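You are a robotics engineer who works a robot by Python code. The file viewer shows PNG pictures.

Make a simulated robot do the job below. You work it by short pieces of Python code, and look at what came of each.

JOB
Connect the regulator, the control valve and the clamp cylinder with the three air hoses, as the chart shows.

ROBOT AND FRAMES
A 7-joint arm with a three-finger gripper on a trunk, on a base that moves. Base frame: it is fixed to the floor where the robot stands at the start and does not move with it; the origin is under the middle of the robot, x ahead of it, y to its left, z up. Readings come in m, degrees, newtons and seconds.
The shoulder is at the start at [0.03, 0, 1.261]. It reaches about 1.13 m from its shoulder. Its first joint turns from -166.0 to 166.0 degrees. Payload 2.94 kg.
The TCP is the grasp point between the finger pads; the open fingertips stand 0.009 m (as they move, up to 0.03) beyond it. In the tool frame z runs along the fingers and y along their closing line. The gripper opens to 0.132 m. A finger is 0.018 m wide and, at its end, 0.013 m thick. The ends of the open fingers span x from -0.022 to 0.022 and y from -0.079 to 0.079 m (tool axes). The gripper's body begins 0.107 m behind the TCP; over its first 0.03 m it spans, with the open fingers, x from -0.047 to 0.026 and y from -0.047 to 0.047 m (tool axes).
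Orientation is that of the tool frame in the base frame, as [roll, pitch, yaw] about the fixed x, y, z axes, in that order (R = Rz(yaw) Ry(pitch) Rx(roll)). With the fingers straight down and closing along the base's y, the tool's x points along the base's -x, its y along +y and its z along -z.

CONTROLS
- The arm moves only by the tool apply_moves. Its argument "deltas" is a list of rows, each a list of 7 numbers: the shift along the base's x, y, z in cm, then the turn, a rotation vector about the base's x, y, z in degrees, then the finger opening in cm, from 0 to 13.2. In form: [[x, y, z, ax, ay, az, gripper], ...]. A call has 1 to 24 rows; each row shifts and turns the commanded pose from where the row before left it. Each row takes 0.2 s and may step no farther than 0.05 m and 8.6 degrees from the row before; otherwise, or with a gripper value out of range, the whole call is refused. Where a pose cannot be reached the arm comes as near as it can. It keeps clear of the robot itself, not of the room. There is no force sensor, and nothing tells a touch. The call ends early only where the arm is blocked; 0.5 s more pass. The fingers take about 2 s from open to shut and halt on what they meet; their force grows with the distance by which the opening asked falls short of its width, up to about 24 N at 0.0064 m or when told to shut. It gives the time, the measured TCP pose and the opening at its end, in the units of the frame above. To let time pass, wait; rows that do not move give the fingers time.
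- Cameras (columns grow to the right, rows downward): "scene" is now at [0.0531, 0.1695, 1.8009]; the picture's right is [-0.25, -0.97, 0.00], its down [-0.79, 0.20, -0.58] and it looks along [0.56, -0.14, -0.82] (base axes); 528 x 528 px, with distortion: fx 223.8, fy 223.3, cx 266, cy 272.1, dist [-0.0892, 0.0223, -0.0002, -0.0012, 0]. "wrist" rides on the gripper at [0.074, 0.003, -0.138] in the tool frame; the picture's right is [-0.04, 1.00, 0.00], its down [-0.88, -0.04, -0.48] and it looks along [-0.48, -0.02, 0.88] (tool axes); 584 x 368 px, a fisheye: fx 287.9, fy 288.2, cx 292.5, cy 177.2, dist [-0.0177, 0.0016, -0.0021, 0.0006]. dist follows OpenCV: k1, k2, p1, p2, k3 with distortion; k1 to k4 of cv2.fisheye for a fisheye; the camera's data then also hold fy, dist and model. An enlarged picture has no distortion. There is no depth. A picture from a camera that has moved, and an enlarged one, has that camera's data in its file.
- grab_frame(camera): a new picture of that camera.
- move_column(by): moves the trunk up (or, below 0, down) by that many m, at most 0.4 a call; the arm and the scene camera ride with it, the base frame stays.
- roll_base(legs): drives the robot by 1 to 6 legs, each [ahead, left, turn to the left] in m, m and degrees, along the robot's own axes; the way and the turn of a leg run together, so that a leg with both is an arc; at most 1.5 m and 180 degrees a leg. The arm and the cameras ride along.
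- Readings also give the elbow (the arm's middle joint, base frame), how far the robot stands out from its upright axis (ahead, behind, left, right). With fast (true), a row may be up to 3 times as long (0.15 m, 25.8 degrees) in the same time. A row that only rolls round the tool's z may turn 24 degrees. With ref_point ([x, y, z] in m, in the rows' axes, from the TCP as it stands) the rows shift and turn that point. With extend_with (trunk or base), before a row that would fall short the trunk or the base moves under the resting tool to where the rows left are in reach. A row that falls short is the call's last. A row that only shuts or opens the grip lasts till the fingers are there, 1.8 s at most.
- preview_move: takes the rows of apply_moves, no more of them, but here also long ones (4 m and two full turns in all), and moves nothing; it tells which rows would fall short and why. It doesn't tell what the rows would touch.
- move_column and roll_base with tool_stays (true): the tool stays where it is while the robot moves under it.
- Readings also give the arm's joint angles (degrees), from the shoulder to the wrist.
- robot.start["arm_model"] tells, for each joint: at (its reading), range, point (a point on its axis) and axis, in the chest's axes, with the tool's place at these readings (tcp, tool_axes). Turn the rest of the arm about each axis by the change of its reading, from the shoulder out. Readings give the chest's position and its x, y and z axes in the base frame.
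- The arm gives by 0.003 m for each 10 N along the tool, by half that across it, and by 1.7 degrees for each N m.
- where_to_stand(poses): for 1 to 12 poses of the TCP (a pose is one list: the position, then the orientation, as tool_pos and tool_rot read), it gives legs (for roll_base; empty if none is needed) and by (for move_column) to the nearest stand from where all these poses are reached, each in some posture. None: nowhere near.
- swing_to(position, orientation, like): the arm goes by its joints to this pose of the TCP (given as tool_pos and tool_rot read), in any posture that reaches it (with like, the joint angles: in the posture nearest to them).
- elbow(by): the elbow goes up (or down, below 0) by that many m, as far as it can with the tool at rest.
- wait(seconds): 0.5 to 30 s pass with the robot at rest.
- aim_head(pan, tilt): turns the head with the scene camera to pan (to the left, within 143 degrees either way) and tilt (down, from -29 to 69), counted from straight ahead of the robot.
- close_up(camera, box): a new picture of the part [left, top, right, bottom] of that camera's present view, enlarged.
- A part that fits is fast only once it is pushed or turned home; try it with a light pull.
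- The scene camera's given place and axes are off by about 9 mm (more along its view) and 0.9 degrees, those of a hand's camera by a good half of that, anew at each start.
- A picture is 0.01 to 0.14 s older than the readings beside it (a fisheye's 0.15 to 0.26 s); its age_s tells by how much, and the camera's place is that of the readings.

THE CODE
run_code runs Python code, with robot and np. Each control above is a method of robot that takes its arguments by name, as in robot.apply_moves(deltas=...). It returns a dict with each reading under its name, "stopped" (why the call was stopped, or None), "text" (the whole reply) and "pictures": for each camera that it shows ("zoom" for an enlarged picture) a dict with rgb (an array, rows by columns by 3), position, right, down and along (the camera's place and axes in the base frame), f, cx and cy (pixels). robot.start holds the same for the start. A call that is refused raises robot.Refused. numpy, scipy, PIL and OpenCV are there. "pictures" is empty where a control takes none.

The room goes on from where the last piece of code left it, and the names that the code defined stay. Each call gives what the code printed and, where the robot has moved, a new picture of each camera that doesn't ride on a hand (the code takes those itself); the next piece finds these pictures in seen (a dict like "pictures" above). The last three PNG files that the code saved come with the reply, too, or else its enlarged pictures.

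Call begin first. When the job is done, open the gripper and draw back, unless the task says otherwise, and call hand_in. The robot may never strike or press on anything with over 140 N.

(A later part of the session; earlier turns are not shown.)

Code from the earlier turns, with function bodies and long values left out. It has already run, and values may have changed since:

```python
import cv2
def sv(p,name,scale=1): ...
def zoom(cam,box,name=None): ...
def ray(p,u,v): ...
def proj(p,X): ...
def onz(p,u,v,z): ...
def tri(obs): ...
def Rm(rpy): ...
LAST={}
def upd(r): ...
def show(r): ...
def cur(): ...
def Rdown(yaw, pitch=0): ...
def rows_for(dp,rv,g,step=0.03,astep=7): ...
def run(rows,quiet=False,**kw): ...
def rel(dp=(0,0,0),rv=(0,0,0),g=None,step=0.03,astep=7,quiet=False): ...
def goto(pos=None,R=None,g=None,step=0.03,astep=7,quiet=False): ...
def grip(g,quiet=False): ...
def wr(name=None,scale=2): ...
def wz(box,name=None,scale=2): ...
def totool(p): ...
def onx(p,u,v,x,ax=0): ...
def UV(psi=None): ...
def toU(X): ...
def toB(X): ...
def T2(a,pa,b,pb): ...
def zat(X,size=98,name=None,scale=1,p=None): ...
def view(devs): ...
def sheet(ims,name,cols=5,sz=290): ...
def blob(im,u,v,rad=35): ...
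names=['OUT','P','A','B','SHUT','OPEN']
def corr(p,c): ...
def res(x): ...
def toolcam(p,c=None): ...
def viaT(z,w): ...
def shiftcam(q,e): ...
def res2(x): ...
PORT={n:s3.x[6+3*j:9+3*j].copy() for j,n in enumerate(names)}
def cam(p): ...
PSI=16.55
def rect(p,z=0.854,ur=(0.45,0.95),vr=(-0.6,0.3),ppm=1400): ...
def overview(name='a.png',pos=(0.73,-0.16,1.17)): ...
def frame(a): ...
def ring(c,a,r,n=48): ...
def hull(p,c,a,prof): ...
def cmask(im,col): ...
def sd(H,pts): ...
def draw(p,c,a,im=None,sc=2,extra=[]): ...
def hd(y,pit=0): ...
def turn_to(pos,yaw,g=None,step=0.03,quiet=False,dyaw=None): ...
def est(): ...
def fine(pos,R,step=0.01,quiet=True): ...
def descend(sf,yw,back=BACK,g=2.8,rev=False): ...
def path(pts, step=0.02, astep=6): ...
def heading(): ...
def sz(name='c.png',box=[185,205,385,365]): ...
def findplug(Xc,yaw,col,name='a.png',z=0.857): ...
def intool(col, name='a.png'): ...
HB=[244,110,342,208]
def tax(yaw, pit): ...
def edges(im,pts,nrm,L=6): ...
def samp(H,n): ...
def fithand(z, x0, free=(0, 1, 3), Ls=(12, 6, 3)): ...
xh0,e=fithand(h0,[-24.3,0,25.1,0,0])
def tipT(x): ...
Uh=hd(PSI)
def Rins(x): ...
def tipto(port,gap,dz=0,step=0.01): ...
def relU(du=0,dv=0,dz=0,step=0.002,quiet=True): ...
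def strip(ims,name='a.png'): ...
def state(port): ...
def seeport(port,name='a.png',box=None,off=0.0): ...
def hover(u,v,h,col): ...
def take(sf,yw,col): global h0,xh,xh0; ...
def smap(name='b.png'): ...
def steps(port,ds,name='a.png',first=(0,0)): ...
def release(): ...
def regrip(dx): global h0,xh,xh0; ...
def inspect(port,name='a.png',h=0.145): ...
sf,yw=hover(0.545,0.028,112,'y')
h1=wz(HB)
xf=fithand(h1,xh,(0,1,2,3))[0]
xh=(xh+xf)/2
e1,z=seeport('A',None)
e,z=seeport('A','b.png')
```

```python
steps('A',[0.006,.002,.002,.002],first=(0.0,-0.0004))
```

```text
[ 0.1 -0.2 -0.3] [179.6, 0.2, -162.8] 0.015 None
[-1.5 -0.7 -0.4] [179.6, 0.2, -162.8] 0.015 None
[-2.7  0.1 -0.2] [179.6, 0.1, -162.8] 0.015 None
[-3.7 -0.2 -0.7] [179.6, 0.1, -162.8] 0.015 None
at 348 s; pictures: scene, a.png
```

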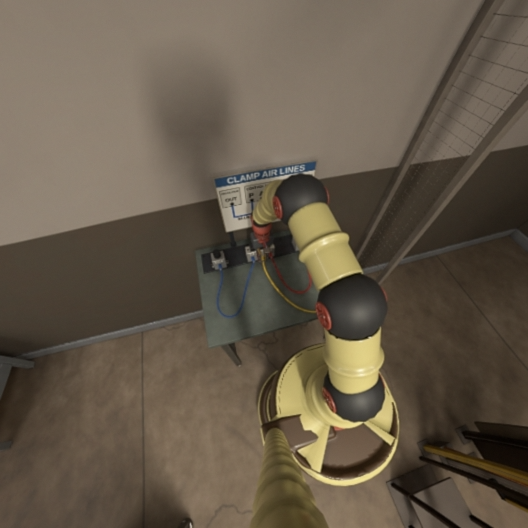

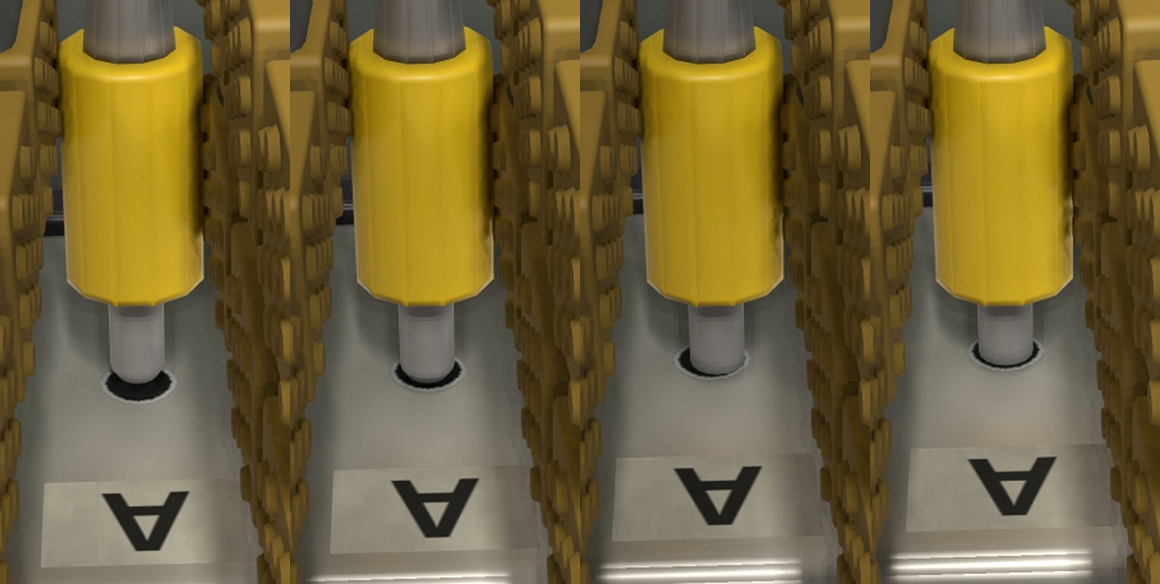

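```python
steps('A',[.004,.004,.003,.002,.002])
```

```text
[-6.6 -0.5 -0.6] [179.6, 0.0, -162.8] 0.015 None
[-7.8 -0.9 -0.5] [179.8, -0.4, -162.8] 0.015 None
[-9.1 -1.5  0.6] [179.9, -0.7, -162.8] 0.015 None
[-13.2  -0.4   1.3] [179.9, -0.6, -162.8] 0.015 None
[-13.6  -0.1   1. ] [179.9, -0.8, -162.8] 0.015 None
at 351 s; pictures: scene, a.png
```

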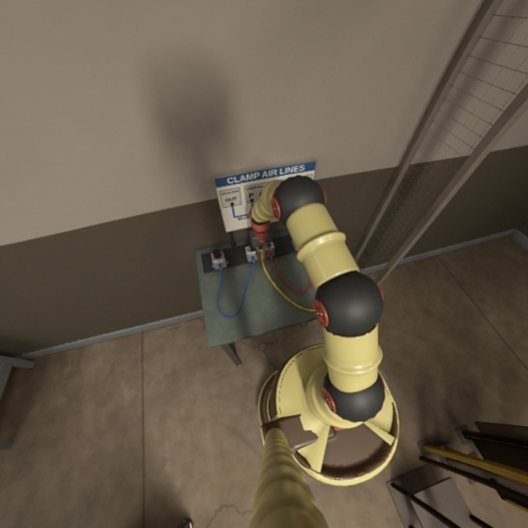

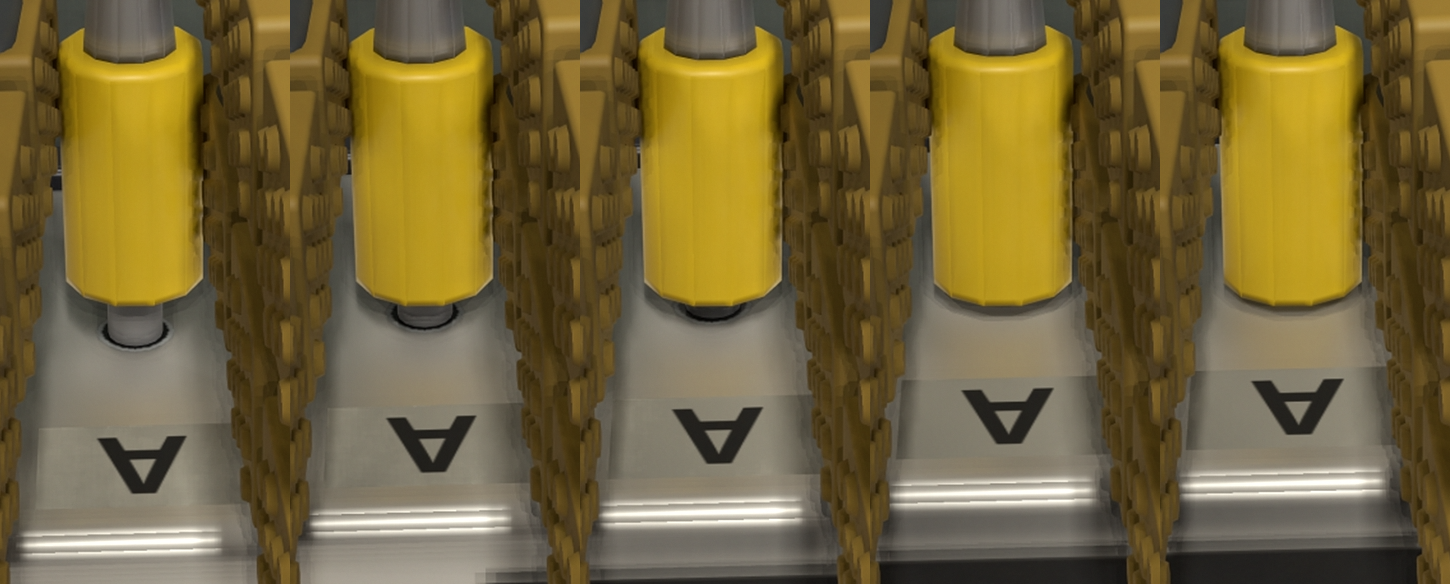

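```python
steps('A',[.0015,.001,-.0085,-.002,-.002])
```

```text
[-13.5  -0.5   1.4] [179.9, -1.0, -162.8] 0.015 None
[-14.3  -0.4   1.5] [179.8, -1.2, -162.8] 0.015 None
[-14.3  -0.1   0.6] [179.9, 0.0, -162.8] 0.015 None
[-14.6  -0.3  -0.3] [179.8, 0.1, -162.8] 0.015 None
[-13.8   0.1  -1. ] [179.8, 0.6, -162.9] 0.015 None
at 355 s; pictures: scene, a.png
```

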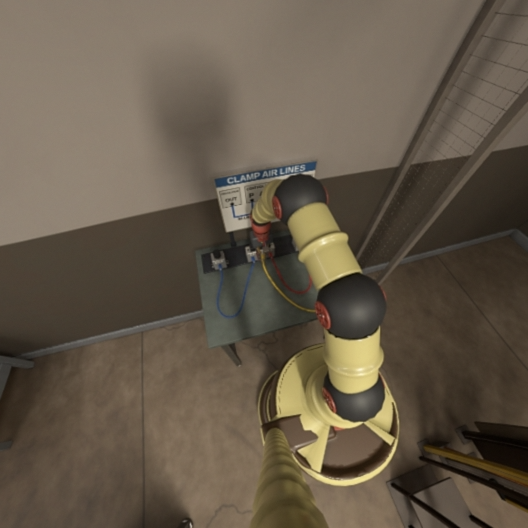

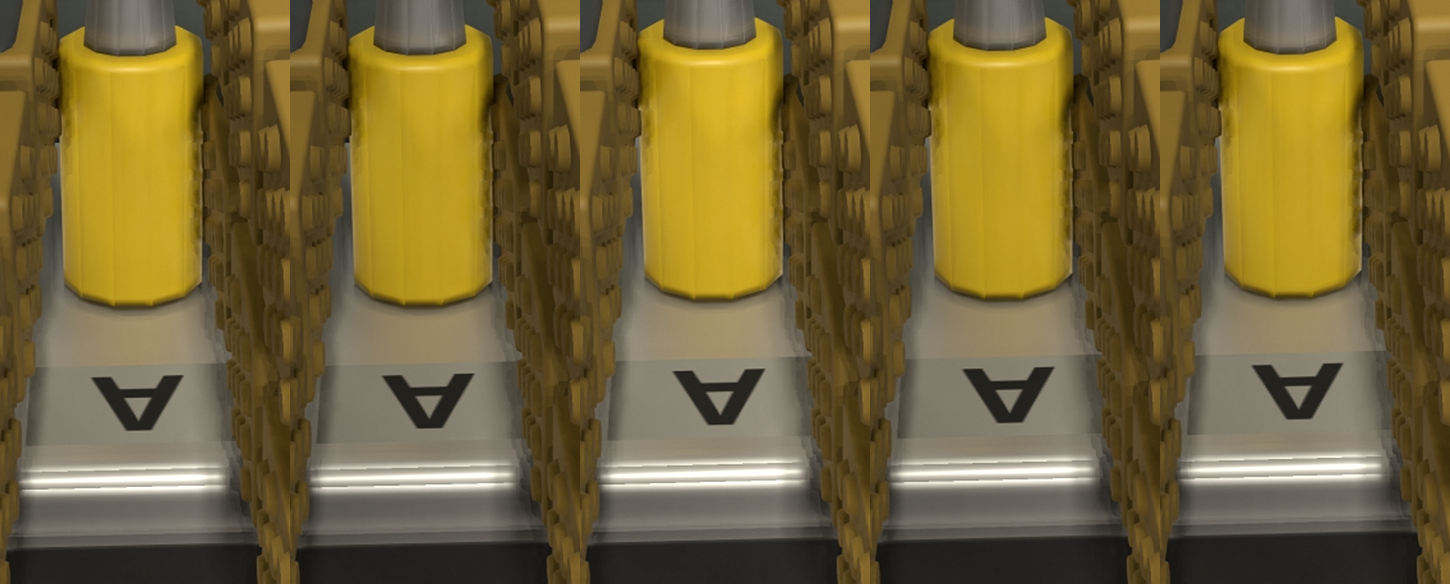

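```python
relU(0.0035)
release();relU(0,0,0.06,step=0.02)
ims=[]
for n in names:
    U=toU(PORT[n])
    goto(toB([U[0]-0.004,U[1]-0.02,1.04]),Rdown(PSI-90),g=7,quiet=True)
    zz=zat(PORT[n]-Uh*0.012,62,p=cam(wr()));im=zz['rgb'].copy();cv2.putText(im,n,(10,50),0,1.6,(255,255,255),3);ims.append(im)
sheet(ims,'a.png',3,440);show(LAST)
```

```text
t 358.7 pos [0.8408, 0.1434, 0.9833] rot [179.9, 0.3, -162.8] open 0.0276 J [-4.8, 29.8, 31.8, 75.0, 0.2, 42.7, 3.2] stopped None
t 370.7 pos [0.9688, -0.2107, 1.0414] rot [-180.0, -0.1, 106.4] open 0.0698 J [25.4, 41.5, 21.5, 58.6, 0.3, 58.0, 63.6] stopped None
at 371 s; pictures: scene, a.png
```

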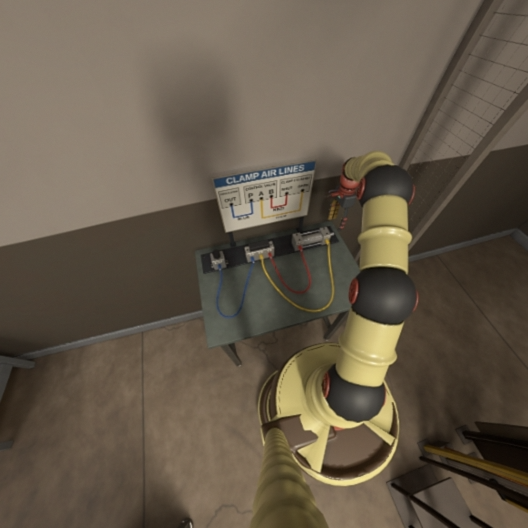

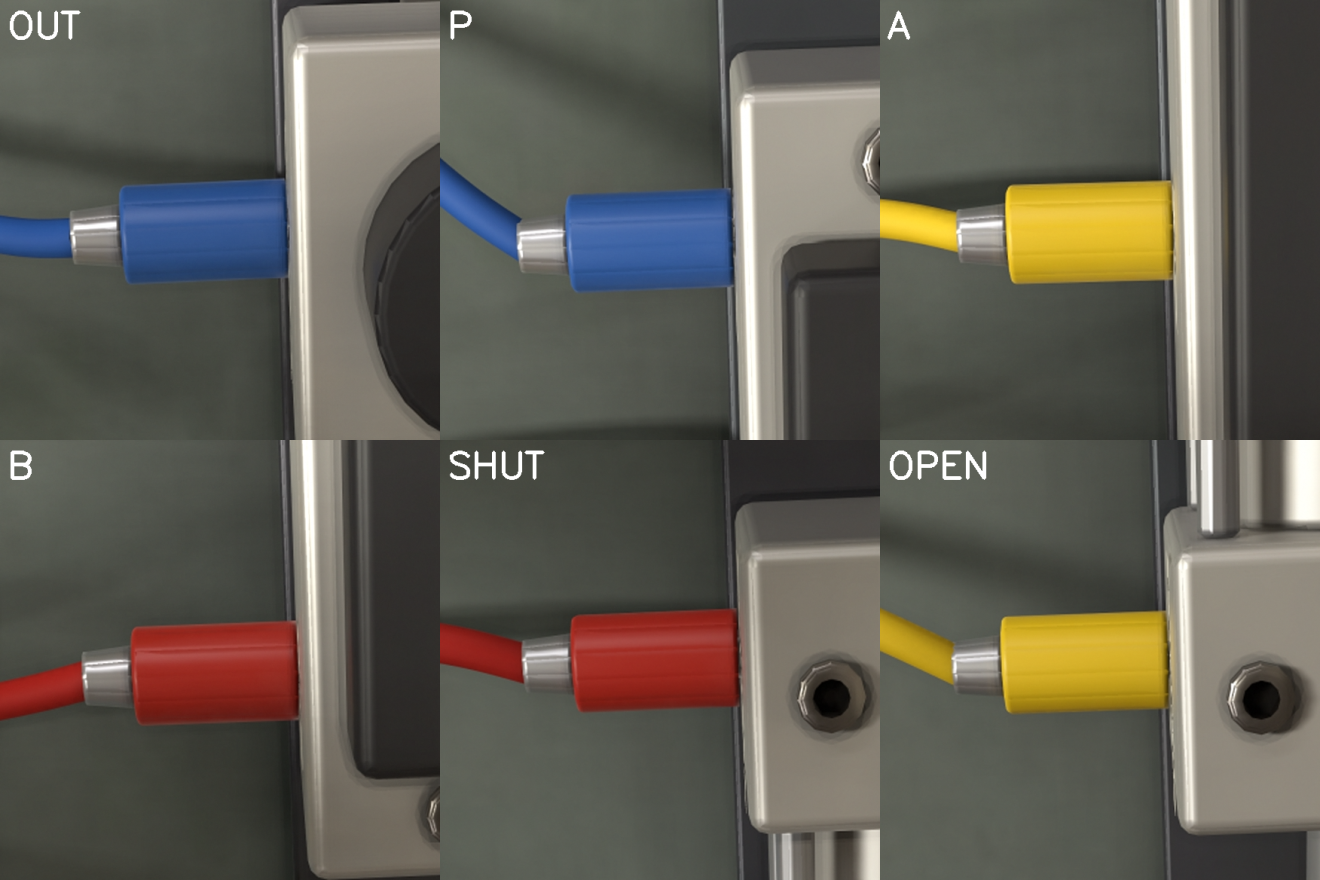

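```python
goto(toB([0.75,-0.45,1.12]),Rdown(PSI-45),quiet=True)
goto(toB([0.62,-0.42,1.22]),Rdown(PSI),g=13.2)
upd(robot.wait(seconds=3))
z=zoom('scene',[190,155,360,335]);sv(z,'a.png',2)
```

```text
t 375.7 pos [0.7134, -0.2271, 1.221] rot [-179.8, -0.4, -163.3] open 0.1322 J [32.0, -2.3, 27.4, 96.6, -0.3, 58.3, -32.9] stopped None
at 379 s; pictures: scene, a.png
```

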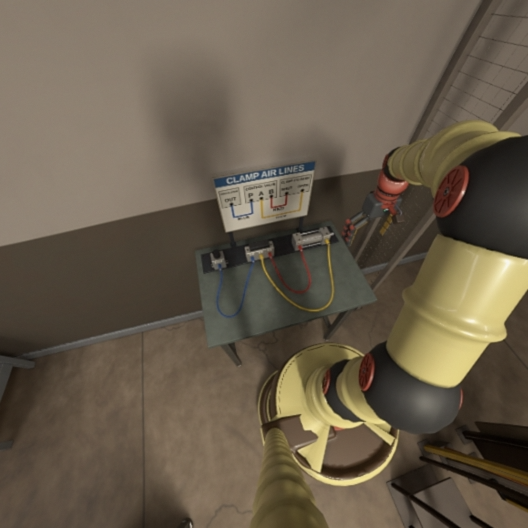

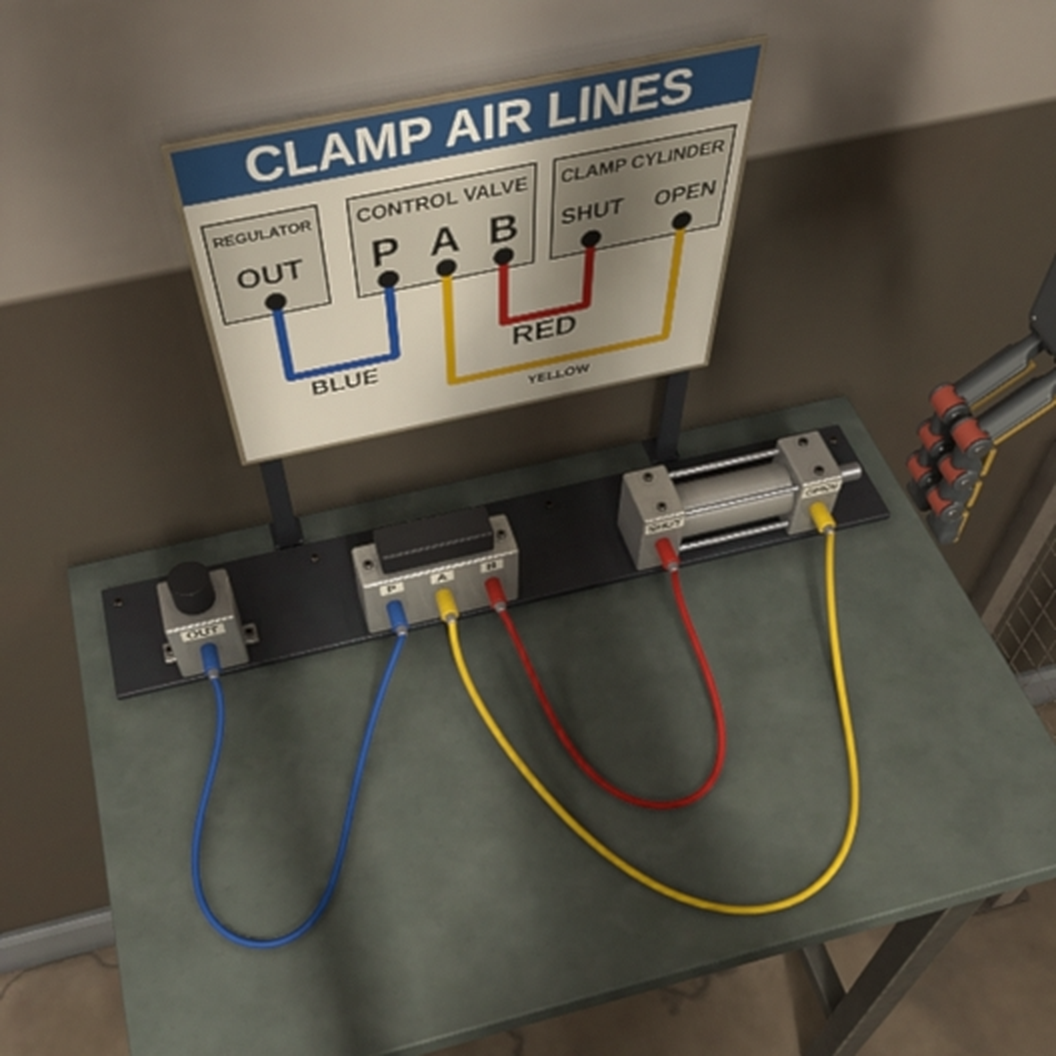

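Request:
hand_in()

```text
Handed in.
```

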